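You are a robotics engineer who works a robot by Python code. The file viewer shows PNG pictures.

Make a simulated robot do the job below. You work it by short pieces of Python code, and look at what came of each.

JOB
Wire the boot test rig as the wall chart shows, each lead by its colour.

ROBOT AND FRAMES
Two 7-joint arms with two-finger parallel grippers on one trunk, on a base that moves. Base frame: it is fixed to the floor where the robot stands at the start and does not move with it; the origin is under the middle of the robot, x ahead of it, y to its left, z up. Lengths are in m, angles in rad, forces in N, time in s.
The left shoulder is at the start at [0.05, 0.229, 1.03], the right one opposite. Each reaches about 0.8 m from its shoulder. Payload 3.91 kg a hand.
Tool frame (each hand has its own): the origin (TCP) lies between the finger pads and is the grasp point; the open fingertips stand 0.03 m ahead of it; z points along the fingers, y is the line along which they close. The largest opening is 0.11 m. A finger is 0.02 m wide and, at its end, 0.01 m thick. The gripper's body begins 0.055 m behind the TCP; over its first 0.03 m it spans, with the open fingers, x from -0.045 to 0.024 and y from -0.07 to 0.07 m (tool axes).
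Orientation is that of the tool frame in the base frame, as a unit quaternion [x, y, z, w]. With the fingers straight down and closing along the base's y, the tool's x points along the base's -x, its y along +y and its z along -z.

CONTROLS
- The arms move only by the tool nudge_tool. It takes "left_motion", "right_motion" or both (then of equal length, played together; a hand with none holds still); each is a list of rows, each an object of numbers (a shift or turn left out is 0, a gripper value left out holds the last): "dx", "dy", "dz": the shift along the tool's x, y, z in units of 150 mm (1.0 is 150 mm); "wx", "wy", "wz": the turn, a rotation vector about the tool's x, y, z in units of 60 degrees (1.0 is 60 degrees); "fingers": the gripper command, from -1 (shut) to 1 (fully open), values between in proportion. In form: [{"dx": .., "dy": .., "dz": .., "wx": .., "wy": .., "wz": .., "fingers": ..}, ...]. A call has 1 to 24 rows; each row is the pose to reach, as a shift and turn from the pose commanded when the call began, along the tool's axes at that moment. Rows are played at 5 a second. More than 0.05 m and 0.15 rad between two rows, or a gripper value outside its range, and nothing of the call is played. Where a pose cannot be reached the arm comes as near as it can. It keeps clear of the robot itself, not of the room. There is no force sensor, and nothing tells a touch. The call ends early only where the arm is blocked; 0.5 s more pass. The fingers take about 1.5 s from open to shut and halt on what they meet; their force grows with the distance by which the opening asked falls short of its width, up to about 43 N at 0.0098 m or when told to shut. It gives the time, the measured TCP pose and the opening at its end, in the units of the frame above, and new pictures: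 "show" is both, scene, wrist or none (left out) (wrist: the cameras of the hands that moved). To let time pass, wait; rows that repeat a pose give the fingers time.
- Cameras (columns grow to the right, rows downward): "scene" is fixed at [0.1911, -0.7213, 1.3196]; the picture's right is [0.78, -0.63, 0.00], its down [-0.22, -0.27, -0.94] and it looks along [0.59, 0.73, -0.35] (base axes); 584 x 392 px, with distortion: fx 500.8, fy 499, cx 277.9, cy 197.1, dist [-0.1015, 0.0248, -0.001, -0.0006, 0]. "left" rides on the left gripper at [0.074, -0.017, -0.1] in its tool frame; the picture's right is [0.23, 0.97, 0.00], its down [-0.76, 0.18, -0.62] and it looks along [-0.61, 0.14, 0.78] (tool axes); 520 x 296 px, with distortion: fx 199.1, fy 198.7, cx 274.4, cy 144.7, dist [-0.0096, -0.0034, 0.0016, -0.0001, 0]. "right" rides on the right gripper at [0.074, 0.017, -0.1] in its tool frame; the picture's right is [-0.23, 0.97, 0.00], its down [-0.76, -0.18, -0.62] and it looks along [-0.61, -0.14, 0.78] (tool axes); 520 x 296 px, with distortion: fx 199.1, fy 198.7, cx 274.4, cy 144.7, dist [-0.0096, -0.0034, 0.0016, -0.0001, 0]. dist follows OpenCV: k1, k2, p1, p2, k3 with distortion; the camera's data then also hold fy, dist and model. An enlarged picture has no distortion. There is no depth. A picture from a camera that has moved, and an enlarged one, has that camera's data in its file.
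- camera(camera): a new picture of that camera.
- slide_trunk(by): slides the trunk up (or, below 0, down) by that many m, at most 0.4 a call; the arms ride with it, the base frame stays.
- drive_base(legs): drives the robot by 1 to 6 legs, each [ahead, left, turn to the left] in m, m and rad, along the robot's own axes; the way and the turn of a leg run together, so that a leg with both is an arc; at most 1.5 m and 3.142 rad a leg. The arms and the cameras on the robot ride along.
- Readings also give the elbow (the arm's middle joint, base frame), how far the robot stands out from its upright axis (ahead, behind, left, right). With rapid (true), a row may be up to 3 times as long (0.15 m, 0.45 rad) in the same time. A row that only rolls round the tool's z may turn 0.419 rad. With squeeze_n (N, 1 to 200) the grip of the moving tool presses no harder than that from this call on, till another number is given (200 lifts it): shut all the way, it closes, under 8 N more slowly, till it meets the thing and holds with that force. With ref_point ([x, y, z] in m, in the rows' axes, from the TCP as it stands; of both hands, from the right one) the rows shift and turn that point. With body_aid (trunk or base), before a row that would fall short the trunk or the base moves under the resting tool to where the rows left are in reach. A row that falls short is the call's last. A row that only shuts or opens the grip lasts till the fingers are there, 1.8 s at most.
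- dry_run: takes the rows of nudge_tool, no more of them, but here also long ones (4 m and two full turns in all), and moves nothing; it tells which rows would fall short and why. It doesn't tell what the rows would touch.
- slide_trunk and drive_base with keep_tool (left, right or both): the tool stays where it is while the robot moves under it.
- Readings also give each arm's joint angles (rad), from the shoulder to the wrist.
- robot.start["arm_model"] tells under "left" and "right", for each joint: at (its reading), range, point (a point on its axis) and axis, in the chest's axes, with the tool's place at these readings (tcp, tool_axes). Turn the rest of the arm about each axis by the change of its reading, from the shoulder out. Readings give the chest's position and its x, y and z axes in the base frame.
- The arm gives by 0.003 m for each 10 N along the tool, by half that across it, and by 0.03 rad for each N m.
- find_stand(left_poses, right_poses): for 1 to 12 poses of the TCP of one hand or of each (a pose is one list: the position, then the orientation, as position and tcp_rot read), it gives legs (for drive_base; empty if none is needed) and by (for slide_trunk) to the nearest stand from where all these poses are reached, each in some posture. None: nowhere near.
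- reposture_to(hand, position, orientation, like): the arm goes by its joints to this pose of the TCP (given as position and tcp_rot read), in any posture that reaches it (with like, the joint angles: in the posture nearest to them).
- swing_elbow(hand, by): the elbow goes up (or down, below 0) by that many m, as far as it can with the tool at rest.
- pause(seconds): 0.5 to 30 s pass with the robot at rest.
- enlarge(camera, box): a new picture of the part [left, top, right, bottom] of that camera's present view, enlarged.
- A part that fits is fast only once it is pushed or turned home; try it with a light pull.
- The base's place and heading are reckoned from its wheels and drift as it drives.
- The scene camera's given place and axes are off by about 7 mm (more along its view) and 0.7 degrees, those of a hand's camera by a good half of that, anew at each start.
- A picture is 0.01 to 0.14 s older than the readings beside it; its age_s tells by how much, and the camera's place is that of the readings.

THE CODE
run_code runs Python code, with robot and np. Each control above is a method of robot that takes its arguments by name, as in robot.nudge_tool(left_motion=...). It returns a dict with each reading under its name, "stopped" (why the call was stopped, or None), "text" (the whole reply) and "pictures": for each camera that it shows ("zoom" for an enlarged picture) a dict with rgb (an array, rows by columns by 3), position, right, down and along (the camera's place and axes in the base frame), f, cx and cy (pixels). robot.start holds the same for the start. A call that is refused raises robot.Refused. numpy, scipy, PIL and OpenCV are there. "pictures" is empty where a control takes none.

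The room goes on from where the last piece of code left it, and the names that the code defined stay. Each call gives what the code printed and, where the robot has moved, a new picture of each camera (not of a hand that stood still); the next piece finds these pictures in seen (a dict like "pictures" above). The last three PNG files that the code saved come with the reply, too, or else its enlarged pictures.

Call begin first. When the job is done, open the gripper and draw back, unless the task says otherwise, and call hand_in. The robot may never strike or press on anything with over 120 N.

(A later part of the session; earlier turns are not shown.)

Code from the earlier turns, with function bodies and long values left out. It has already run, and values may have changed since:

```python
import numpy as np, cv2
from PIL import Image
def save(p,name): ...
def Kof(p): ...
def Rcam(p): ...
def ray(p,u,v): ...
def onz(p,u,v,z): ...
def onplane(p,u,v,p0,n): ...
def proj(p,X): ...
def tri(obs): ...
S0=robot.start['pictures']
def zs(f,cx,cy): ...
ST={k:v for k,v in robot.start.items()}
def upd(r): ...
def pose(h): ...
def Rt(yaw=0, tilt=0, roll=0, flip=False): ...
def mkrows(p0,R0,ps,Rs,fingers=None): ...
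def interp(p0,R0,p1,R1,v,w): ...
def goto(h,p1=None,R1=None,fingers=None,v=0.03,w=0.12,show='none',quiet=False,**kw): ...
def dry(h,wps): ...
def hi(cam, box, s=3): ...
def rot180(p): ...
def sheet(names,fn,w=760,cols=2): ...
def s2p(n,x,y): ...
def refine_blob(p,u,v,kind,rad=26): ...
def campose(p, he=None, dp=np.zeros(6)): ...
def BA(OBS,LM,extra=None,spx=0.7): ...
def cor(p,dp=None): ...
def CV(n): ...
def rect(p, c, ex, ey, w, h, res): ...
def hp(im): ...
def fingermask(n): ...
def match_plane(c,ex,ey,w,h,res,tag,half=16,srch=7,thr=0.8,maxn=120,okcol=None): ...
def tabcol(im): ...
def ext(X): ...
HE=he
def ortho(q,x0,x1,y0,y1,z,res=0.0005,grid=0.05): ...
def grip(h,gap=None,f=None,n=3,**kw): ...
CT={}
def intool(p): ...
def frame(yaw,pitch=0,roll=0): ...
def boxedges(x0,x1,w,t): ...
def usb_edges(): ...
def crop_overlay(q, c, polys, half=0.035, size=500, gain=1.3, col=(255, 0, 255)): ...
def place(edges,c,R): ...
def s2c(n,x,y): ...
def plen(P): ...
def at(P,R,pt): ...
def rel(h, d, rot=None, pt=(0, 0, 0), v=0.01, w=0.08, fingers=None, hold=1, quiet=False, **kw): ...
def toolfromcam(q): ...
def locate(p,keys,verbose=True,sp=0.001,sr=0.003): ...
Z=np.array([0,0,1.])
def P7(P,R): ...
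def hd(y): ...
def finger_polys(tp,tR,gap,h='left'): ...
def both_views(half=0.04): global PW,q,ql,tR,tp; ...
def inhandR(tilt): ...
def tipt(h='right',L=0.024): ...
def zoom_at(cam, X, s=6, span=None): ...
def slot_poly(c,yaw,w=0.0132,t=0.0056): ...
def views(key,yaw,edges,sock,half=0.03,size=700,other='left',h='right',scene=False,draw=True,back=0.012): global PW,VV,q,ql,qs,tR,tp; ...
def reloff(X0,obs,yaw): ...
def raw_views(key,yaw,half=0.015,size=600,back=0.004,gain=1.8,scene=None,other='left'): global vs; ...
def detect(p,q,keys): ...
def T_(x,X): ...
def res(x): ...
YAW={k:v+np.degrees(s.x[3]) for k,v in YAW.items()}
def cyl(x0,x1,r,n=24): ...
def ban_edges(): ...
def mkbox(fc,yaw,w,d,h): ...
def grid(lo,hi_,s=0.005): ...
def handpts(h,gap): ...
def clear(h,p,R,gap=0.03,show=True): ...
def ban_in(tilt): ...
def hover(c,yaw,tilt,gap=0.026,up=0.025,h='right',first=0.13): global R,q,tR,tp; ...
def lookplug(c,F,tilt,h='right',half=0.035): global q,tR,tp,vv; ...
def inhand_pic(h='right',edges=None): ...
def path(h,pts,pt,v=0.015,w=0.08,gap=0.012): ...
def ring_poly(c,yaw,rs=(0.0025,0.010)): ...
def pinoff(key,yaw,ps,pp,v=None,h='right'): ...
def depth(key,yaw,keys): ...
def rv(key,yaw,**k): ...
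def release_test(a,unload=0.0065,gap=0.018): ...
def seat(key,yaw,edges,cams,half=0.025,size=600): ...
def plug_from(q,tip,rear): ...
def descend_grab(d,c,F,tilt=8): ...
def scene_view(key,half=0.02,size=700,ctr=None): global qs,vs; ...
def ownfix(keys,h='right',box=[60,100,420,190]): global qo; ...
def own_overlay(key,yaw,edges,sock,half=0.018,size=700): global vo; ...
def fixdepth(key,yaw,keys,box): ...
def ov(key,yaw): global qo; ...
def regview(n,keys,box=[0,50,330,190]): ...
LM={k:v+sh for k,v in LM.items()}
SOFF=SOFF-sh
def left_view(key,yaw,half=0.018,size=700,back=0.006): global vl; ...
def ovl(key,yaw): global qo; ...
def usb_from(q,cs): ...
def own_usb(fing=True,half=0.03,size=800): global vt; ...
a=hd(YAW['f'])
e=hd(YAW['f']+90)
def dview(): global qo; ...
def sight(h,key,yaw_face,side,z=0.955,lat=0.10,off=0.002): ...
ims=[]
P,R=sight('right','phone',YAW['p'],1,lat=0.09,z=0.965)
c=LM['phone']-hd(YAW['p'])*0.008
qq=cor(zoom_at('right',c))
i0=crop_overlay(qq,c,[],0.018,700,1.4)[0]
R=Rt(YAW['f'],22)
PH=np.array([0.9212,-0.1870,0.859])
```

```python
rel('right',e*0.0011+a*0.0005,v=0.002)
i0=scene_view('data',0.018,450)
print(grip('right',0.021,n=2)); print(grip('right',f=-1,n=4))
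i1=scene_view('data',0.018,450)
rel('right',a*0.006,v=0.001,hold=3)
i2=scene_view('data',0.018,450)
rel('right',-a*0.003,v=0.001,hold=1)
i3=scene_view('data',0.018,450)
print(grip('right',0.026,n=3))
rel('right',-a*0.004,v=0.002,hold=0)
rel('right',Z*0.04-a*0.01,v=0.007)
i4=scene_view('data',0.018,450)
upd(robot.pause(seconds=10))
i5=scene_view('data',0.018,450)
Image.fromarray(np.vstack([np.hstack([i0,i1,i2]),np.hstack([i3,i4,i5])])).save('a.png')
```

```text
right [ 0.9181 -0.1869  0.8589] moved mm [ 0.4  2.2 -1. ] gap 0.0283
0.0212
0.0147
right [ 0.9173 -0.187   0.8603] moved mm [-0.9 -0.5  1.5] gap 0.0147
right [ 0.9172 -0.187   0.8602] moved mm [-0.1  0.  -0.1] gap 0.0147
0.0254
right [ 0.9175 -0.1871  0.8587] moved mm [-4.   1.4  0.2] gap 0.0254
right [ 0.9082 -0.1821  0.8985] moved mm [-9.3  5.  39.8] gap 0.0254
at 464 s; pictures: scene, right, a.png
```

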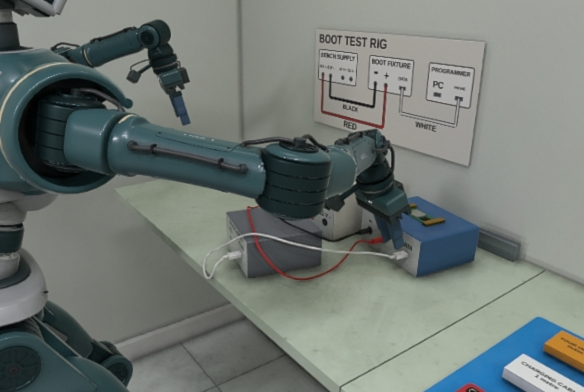

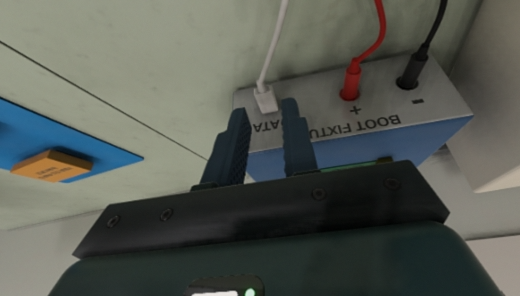

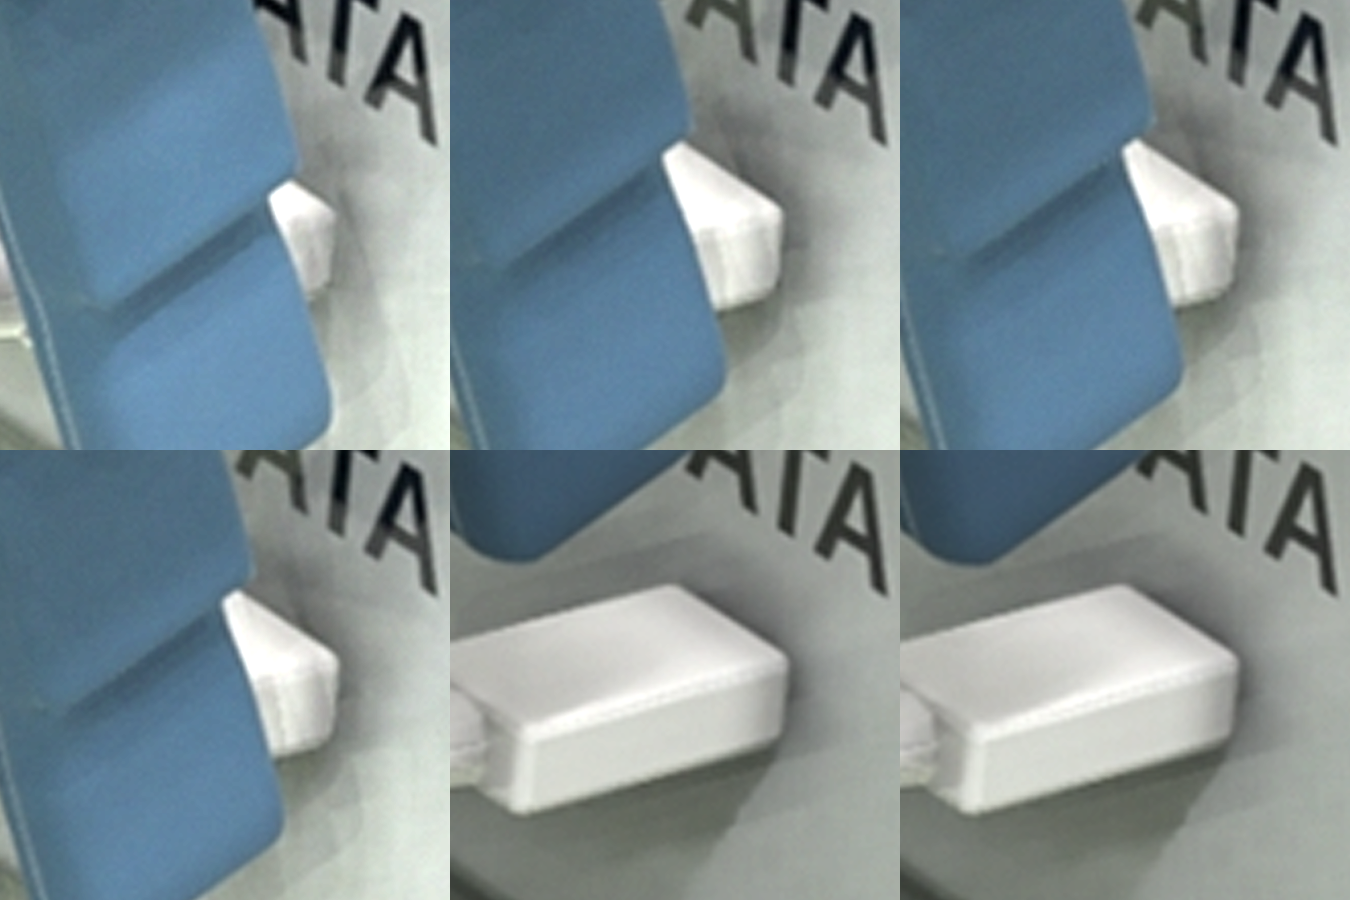

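```python
goto('right',[0.88,-0.20,0.98],Rt(20,10),v=0.02,fingers=1)
P,R=sight('right','data',YAW['f'],1,lat=0.09)
goto('right',P+Z*0.02,R,v=0.02); goto('right',P,R,v=0.01)
ims=[]
for k in['data','fp','fm']:
    c=LM[k]-a*0.008; qq=cor(zoom_at('right',c)); ims.append(crop_overlay(qq,c,[],0.018,500,1.4)[0])
goto('right',[0.85,-0.20,1.03],Rt(30,10),v=0.02)
goto('right',[0.68,-0.20,1.10],Rt(0,15),v=0.03)
P,R=sight('left','s4p',YAW['s'],-1,lat=0.10,z=0.975,off=0.004); print(clear('left',P,R,0.11))
goto('left',P+Z*0.04-hd(0)*0.04,R,v=0.02,fingers=1); goto('left',P,R,v=0.01)
im2=[]
for k in['s4p','s4m']:
    c=LM[k]-hd(YAW['s'])*0.008; qq=cor(zoom_at('left',c)); im2.append(crop_overlay(qq,c,[],0.018,500,1.4)[0])
Image.fromarray(np.vstack([np.hstack(ims),np.hstack(im2+[im2[0]*0])])).save('a.png')
```

```text
right [ 0.8782 -0.2019  0.9819] err mm [-1.8 -1.9  1.9] deg 0.39 gap 0.1099 q [ 1.48  1.02 -1.38  1.38  1.5  -1.5   0.  ]
right [ 0.9687 -0.1987  0.9722] err mm [ 1.2841  1.2091 -2.8   ] deg 0.38 gap 0.1099 q [ 1.56  0.44 -1.37  0.25  1.55 -1.61 -1.52]
right [ 0.9677 -0.2002  0.9539] err mm [ 0.2841 -0.2909 -1.1   ] deg 0.33 gap 0.1099 q [ 1.52  0.46 -1.36  0.3   1.55 -1.57 -1.5 ]
right [ 0.8481 -0.2013  1.0315] err mm [-1.9 -1.3  1.5] deg 0.38 gap 0.1099 q [ 1.52  1.1  -1.3   1.49  1.55 -1.62 -0.13]
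right [ 0.6813 -0.1995  1.0991] err mm [ 1.3  0.5 -0.9] deg 0.24 gap 0.1099 q [ 1.6   1.57 -1.12  2.16  1.69 -1.75  0.6 ]
fing-sup:25.0
0.025029436655437387
left [0.9079 0.198  1.0142] err mm [-1.4674  1.4263 -0.8   ] deg 0.43 gap 0.1099 q [ 1.56  0.11 -1.36  0.93  1.56 -1.61 -0.77]
left [0.9496 0.1968 0.9738] err mm [ 0.2326  0.2263 -1.2   ] deg 0.25 gap 0.1099 q [ 1.53 -0.07 -1.37  0.52  1.52 -1.54 -1.02]
at 477 s; pictures: scene, right, left, a.png
```

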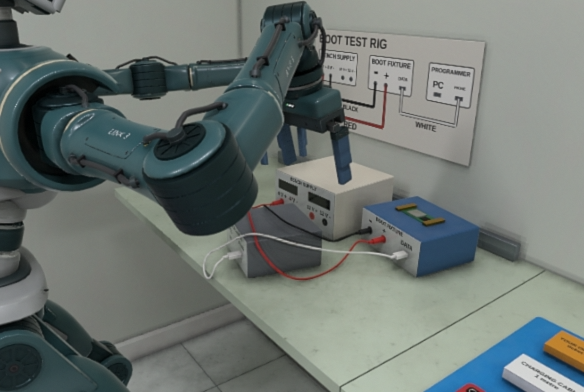

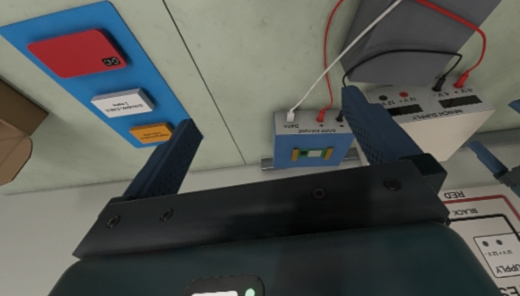

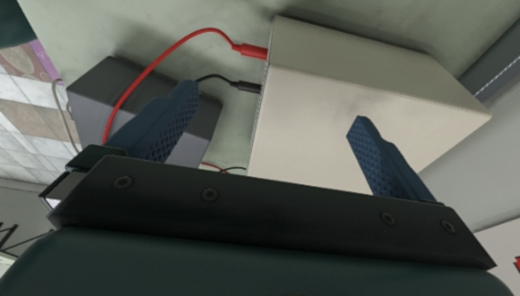

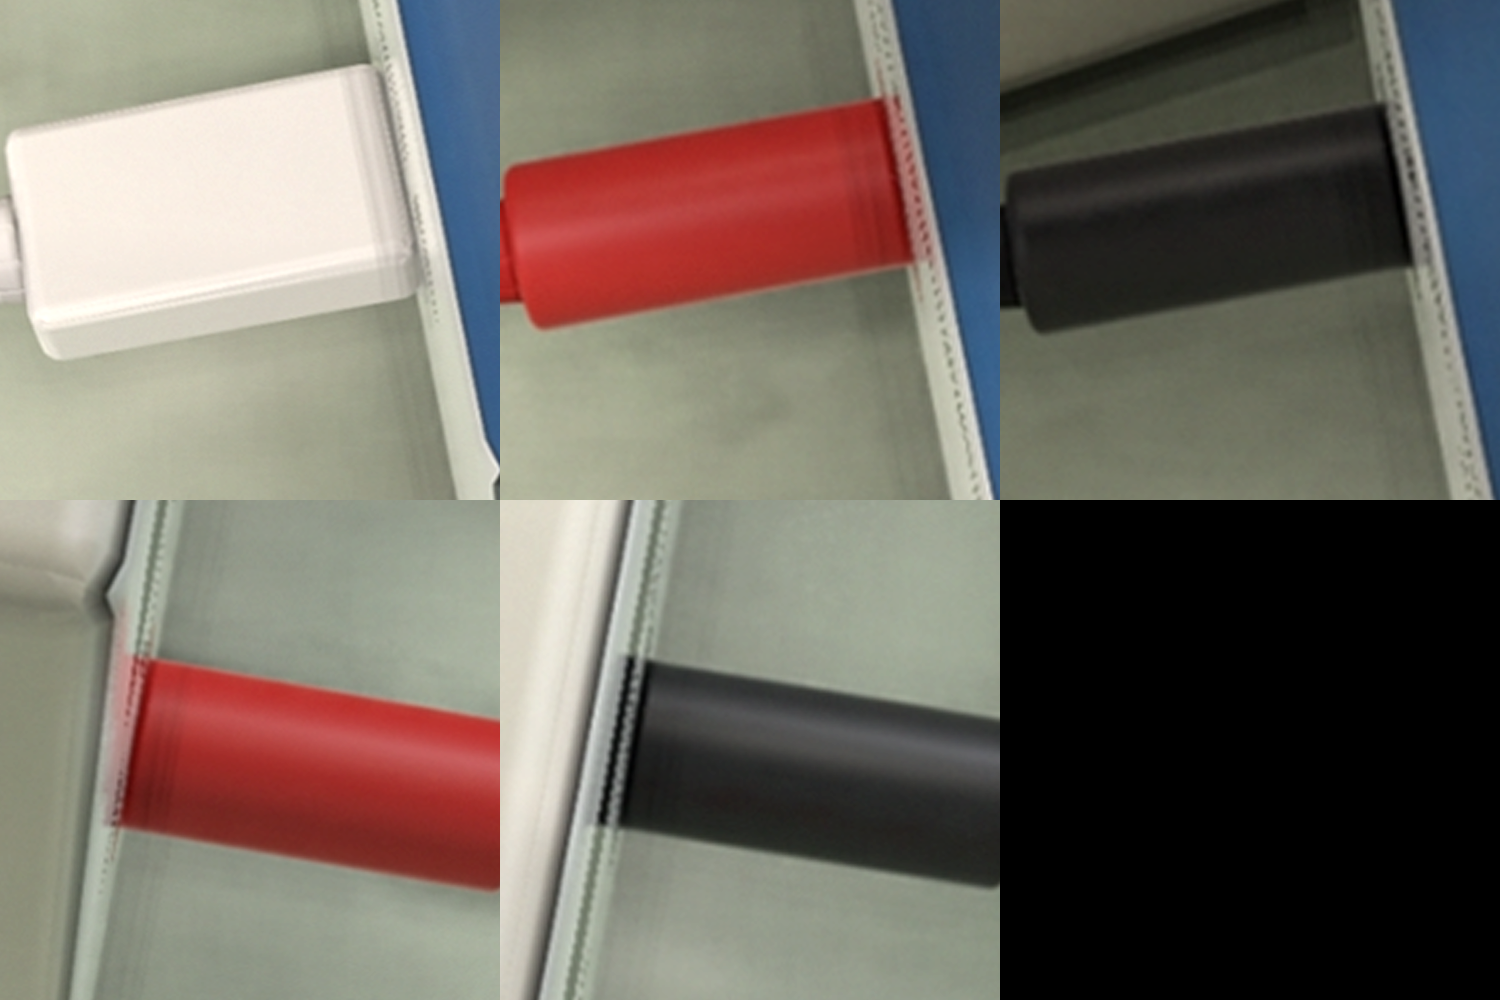

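```python
goto('left',[0.90,0.22,1.05],Rt(-80,10),v=0.02)
goto('left',[0.72,0.40,1.10],Rt(-20,15),v=0.03)
goto('right',[0.70,-0.04,1.12],Rt(0,15),v=0.03)
r=upd(robot.drive_base(legs=[[-0.25,-0.04,0]])); print(r['stopped'],ST['left_finger_gap'],ST['right_finger_gap'])
upd(robot.pause(seconds=5))
save(hi('scene',[180,20,520,310],3),'a.png')
x=hi('scene',[195,225,292,290],6)['rgb']; Image.fromarray(x).save('b.png')
now=robot.camera(camera='scene')['pictures']['scene']['rgb']
Image.fromarray(cv2.resize((0.5*now+0.5*S0['scene']['rgb']).astype(np.uint8)[130:,180:],None,fx=2.5,fy=2.5)).save('c.png')
```

```text
left [0.9007 0.2183 1.0512] err mm [ 0.7 -1.7  1.2] deg 0.24 gap 0.1099 q [ 1.65  0.2  -1.4   1.05  1.63 -1.62 -0.53]
left [0.7198 0.3981 1.0998] err mm [-0.2 -1.9 -0.2] deg 0.54 gap 0.1099 q [ 1.7   1.03 -1.24  2.17  1.68 -1.71  0.82]
right [ 0.7025 -0.041   1.1209] err mm [ 2.5 -1.   0.9] deg 0.39 gap 0.1099 q [ 1.73  1.04 -1.18  2.21  1.72 -1.85  1.18]
None 0.1099 0.1099
at 489 s; pictures: scene, right, left, a.png, b.png, c.png
```

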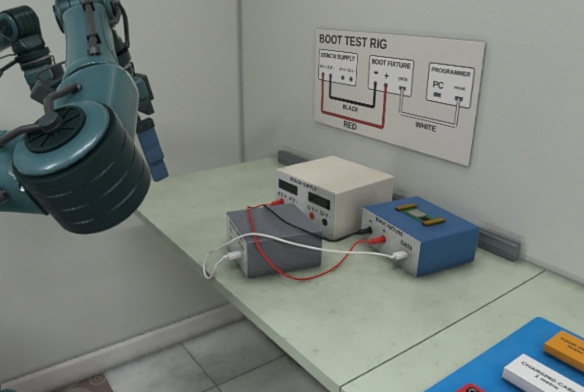

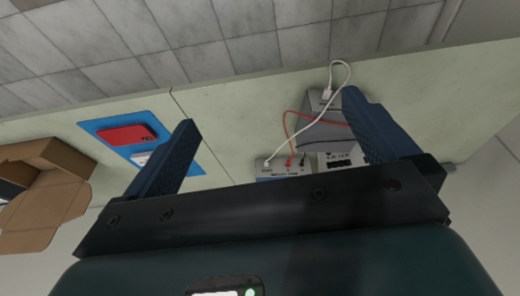

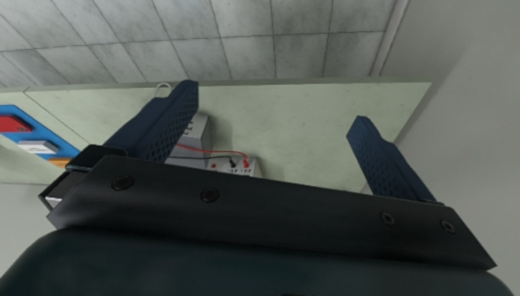

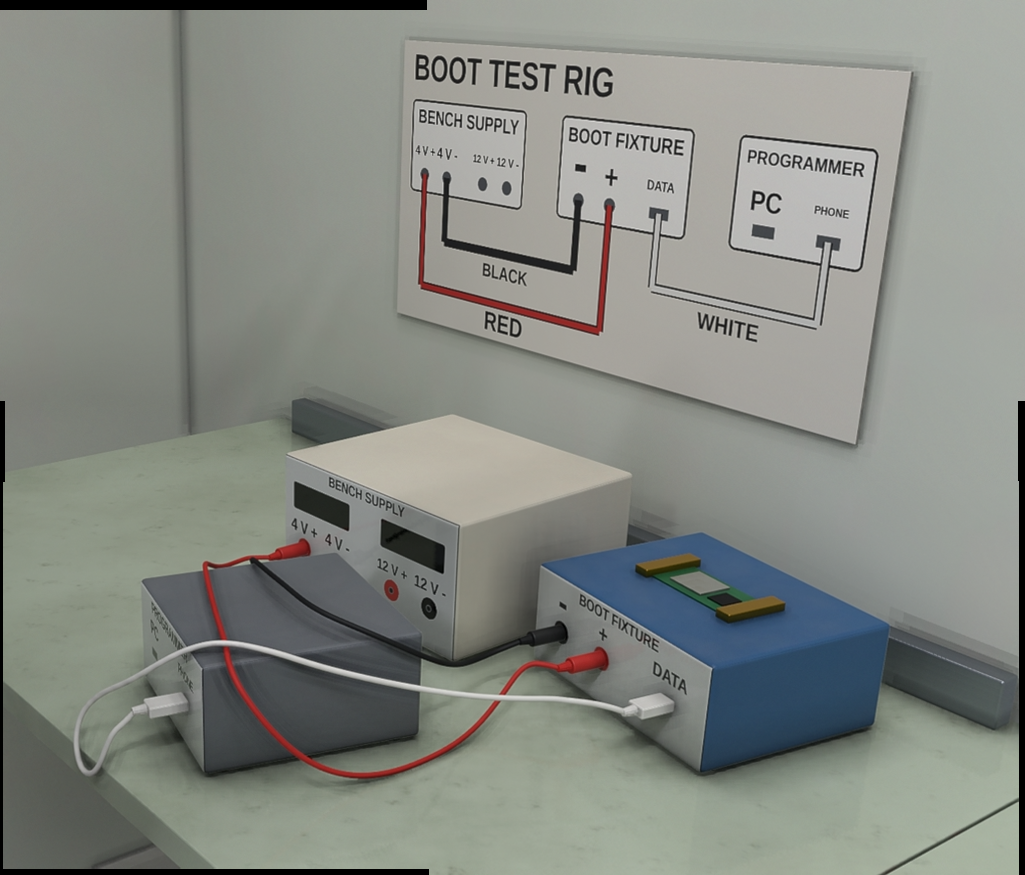

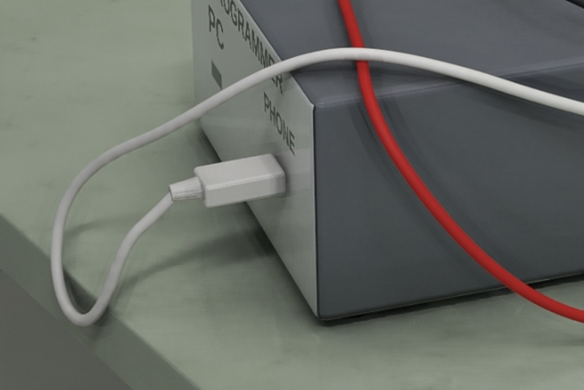

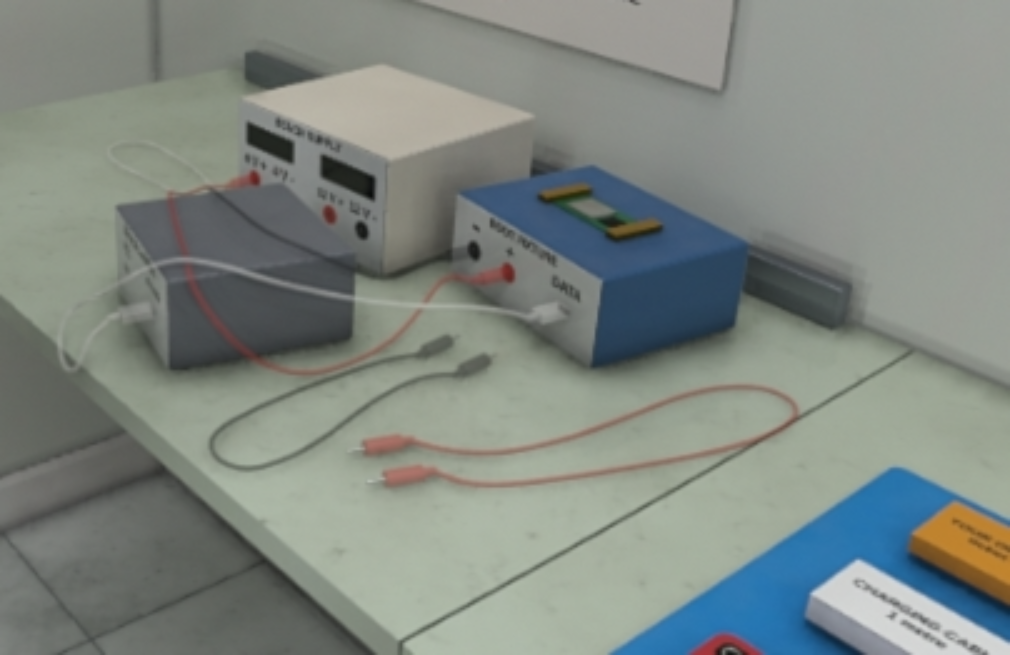

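Request:
hand_in()

```text
Handed in.
```

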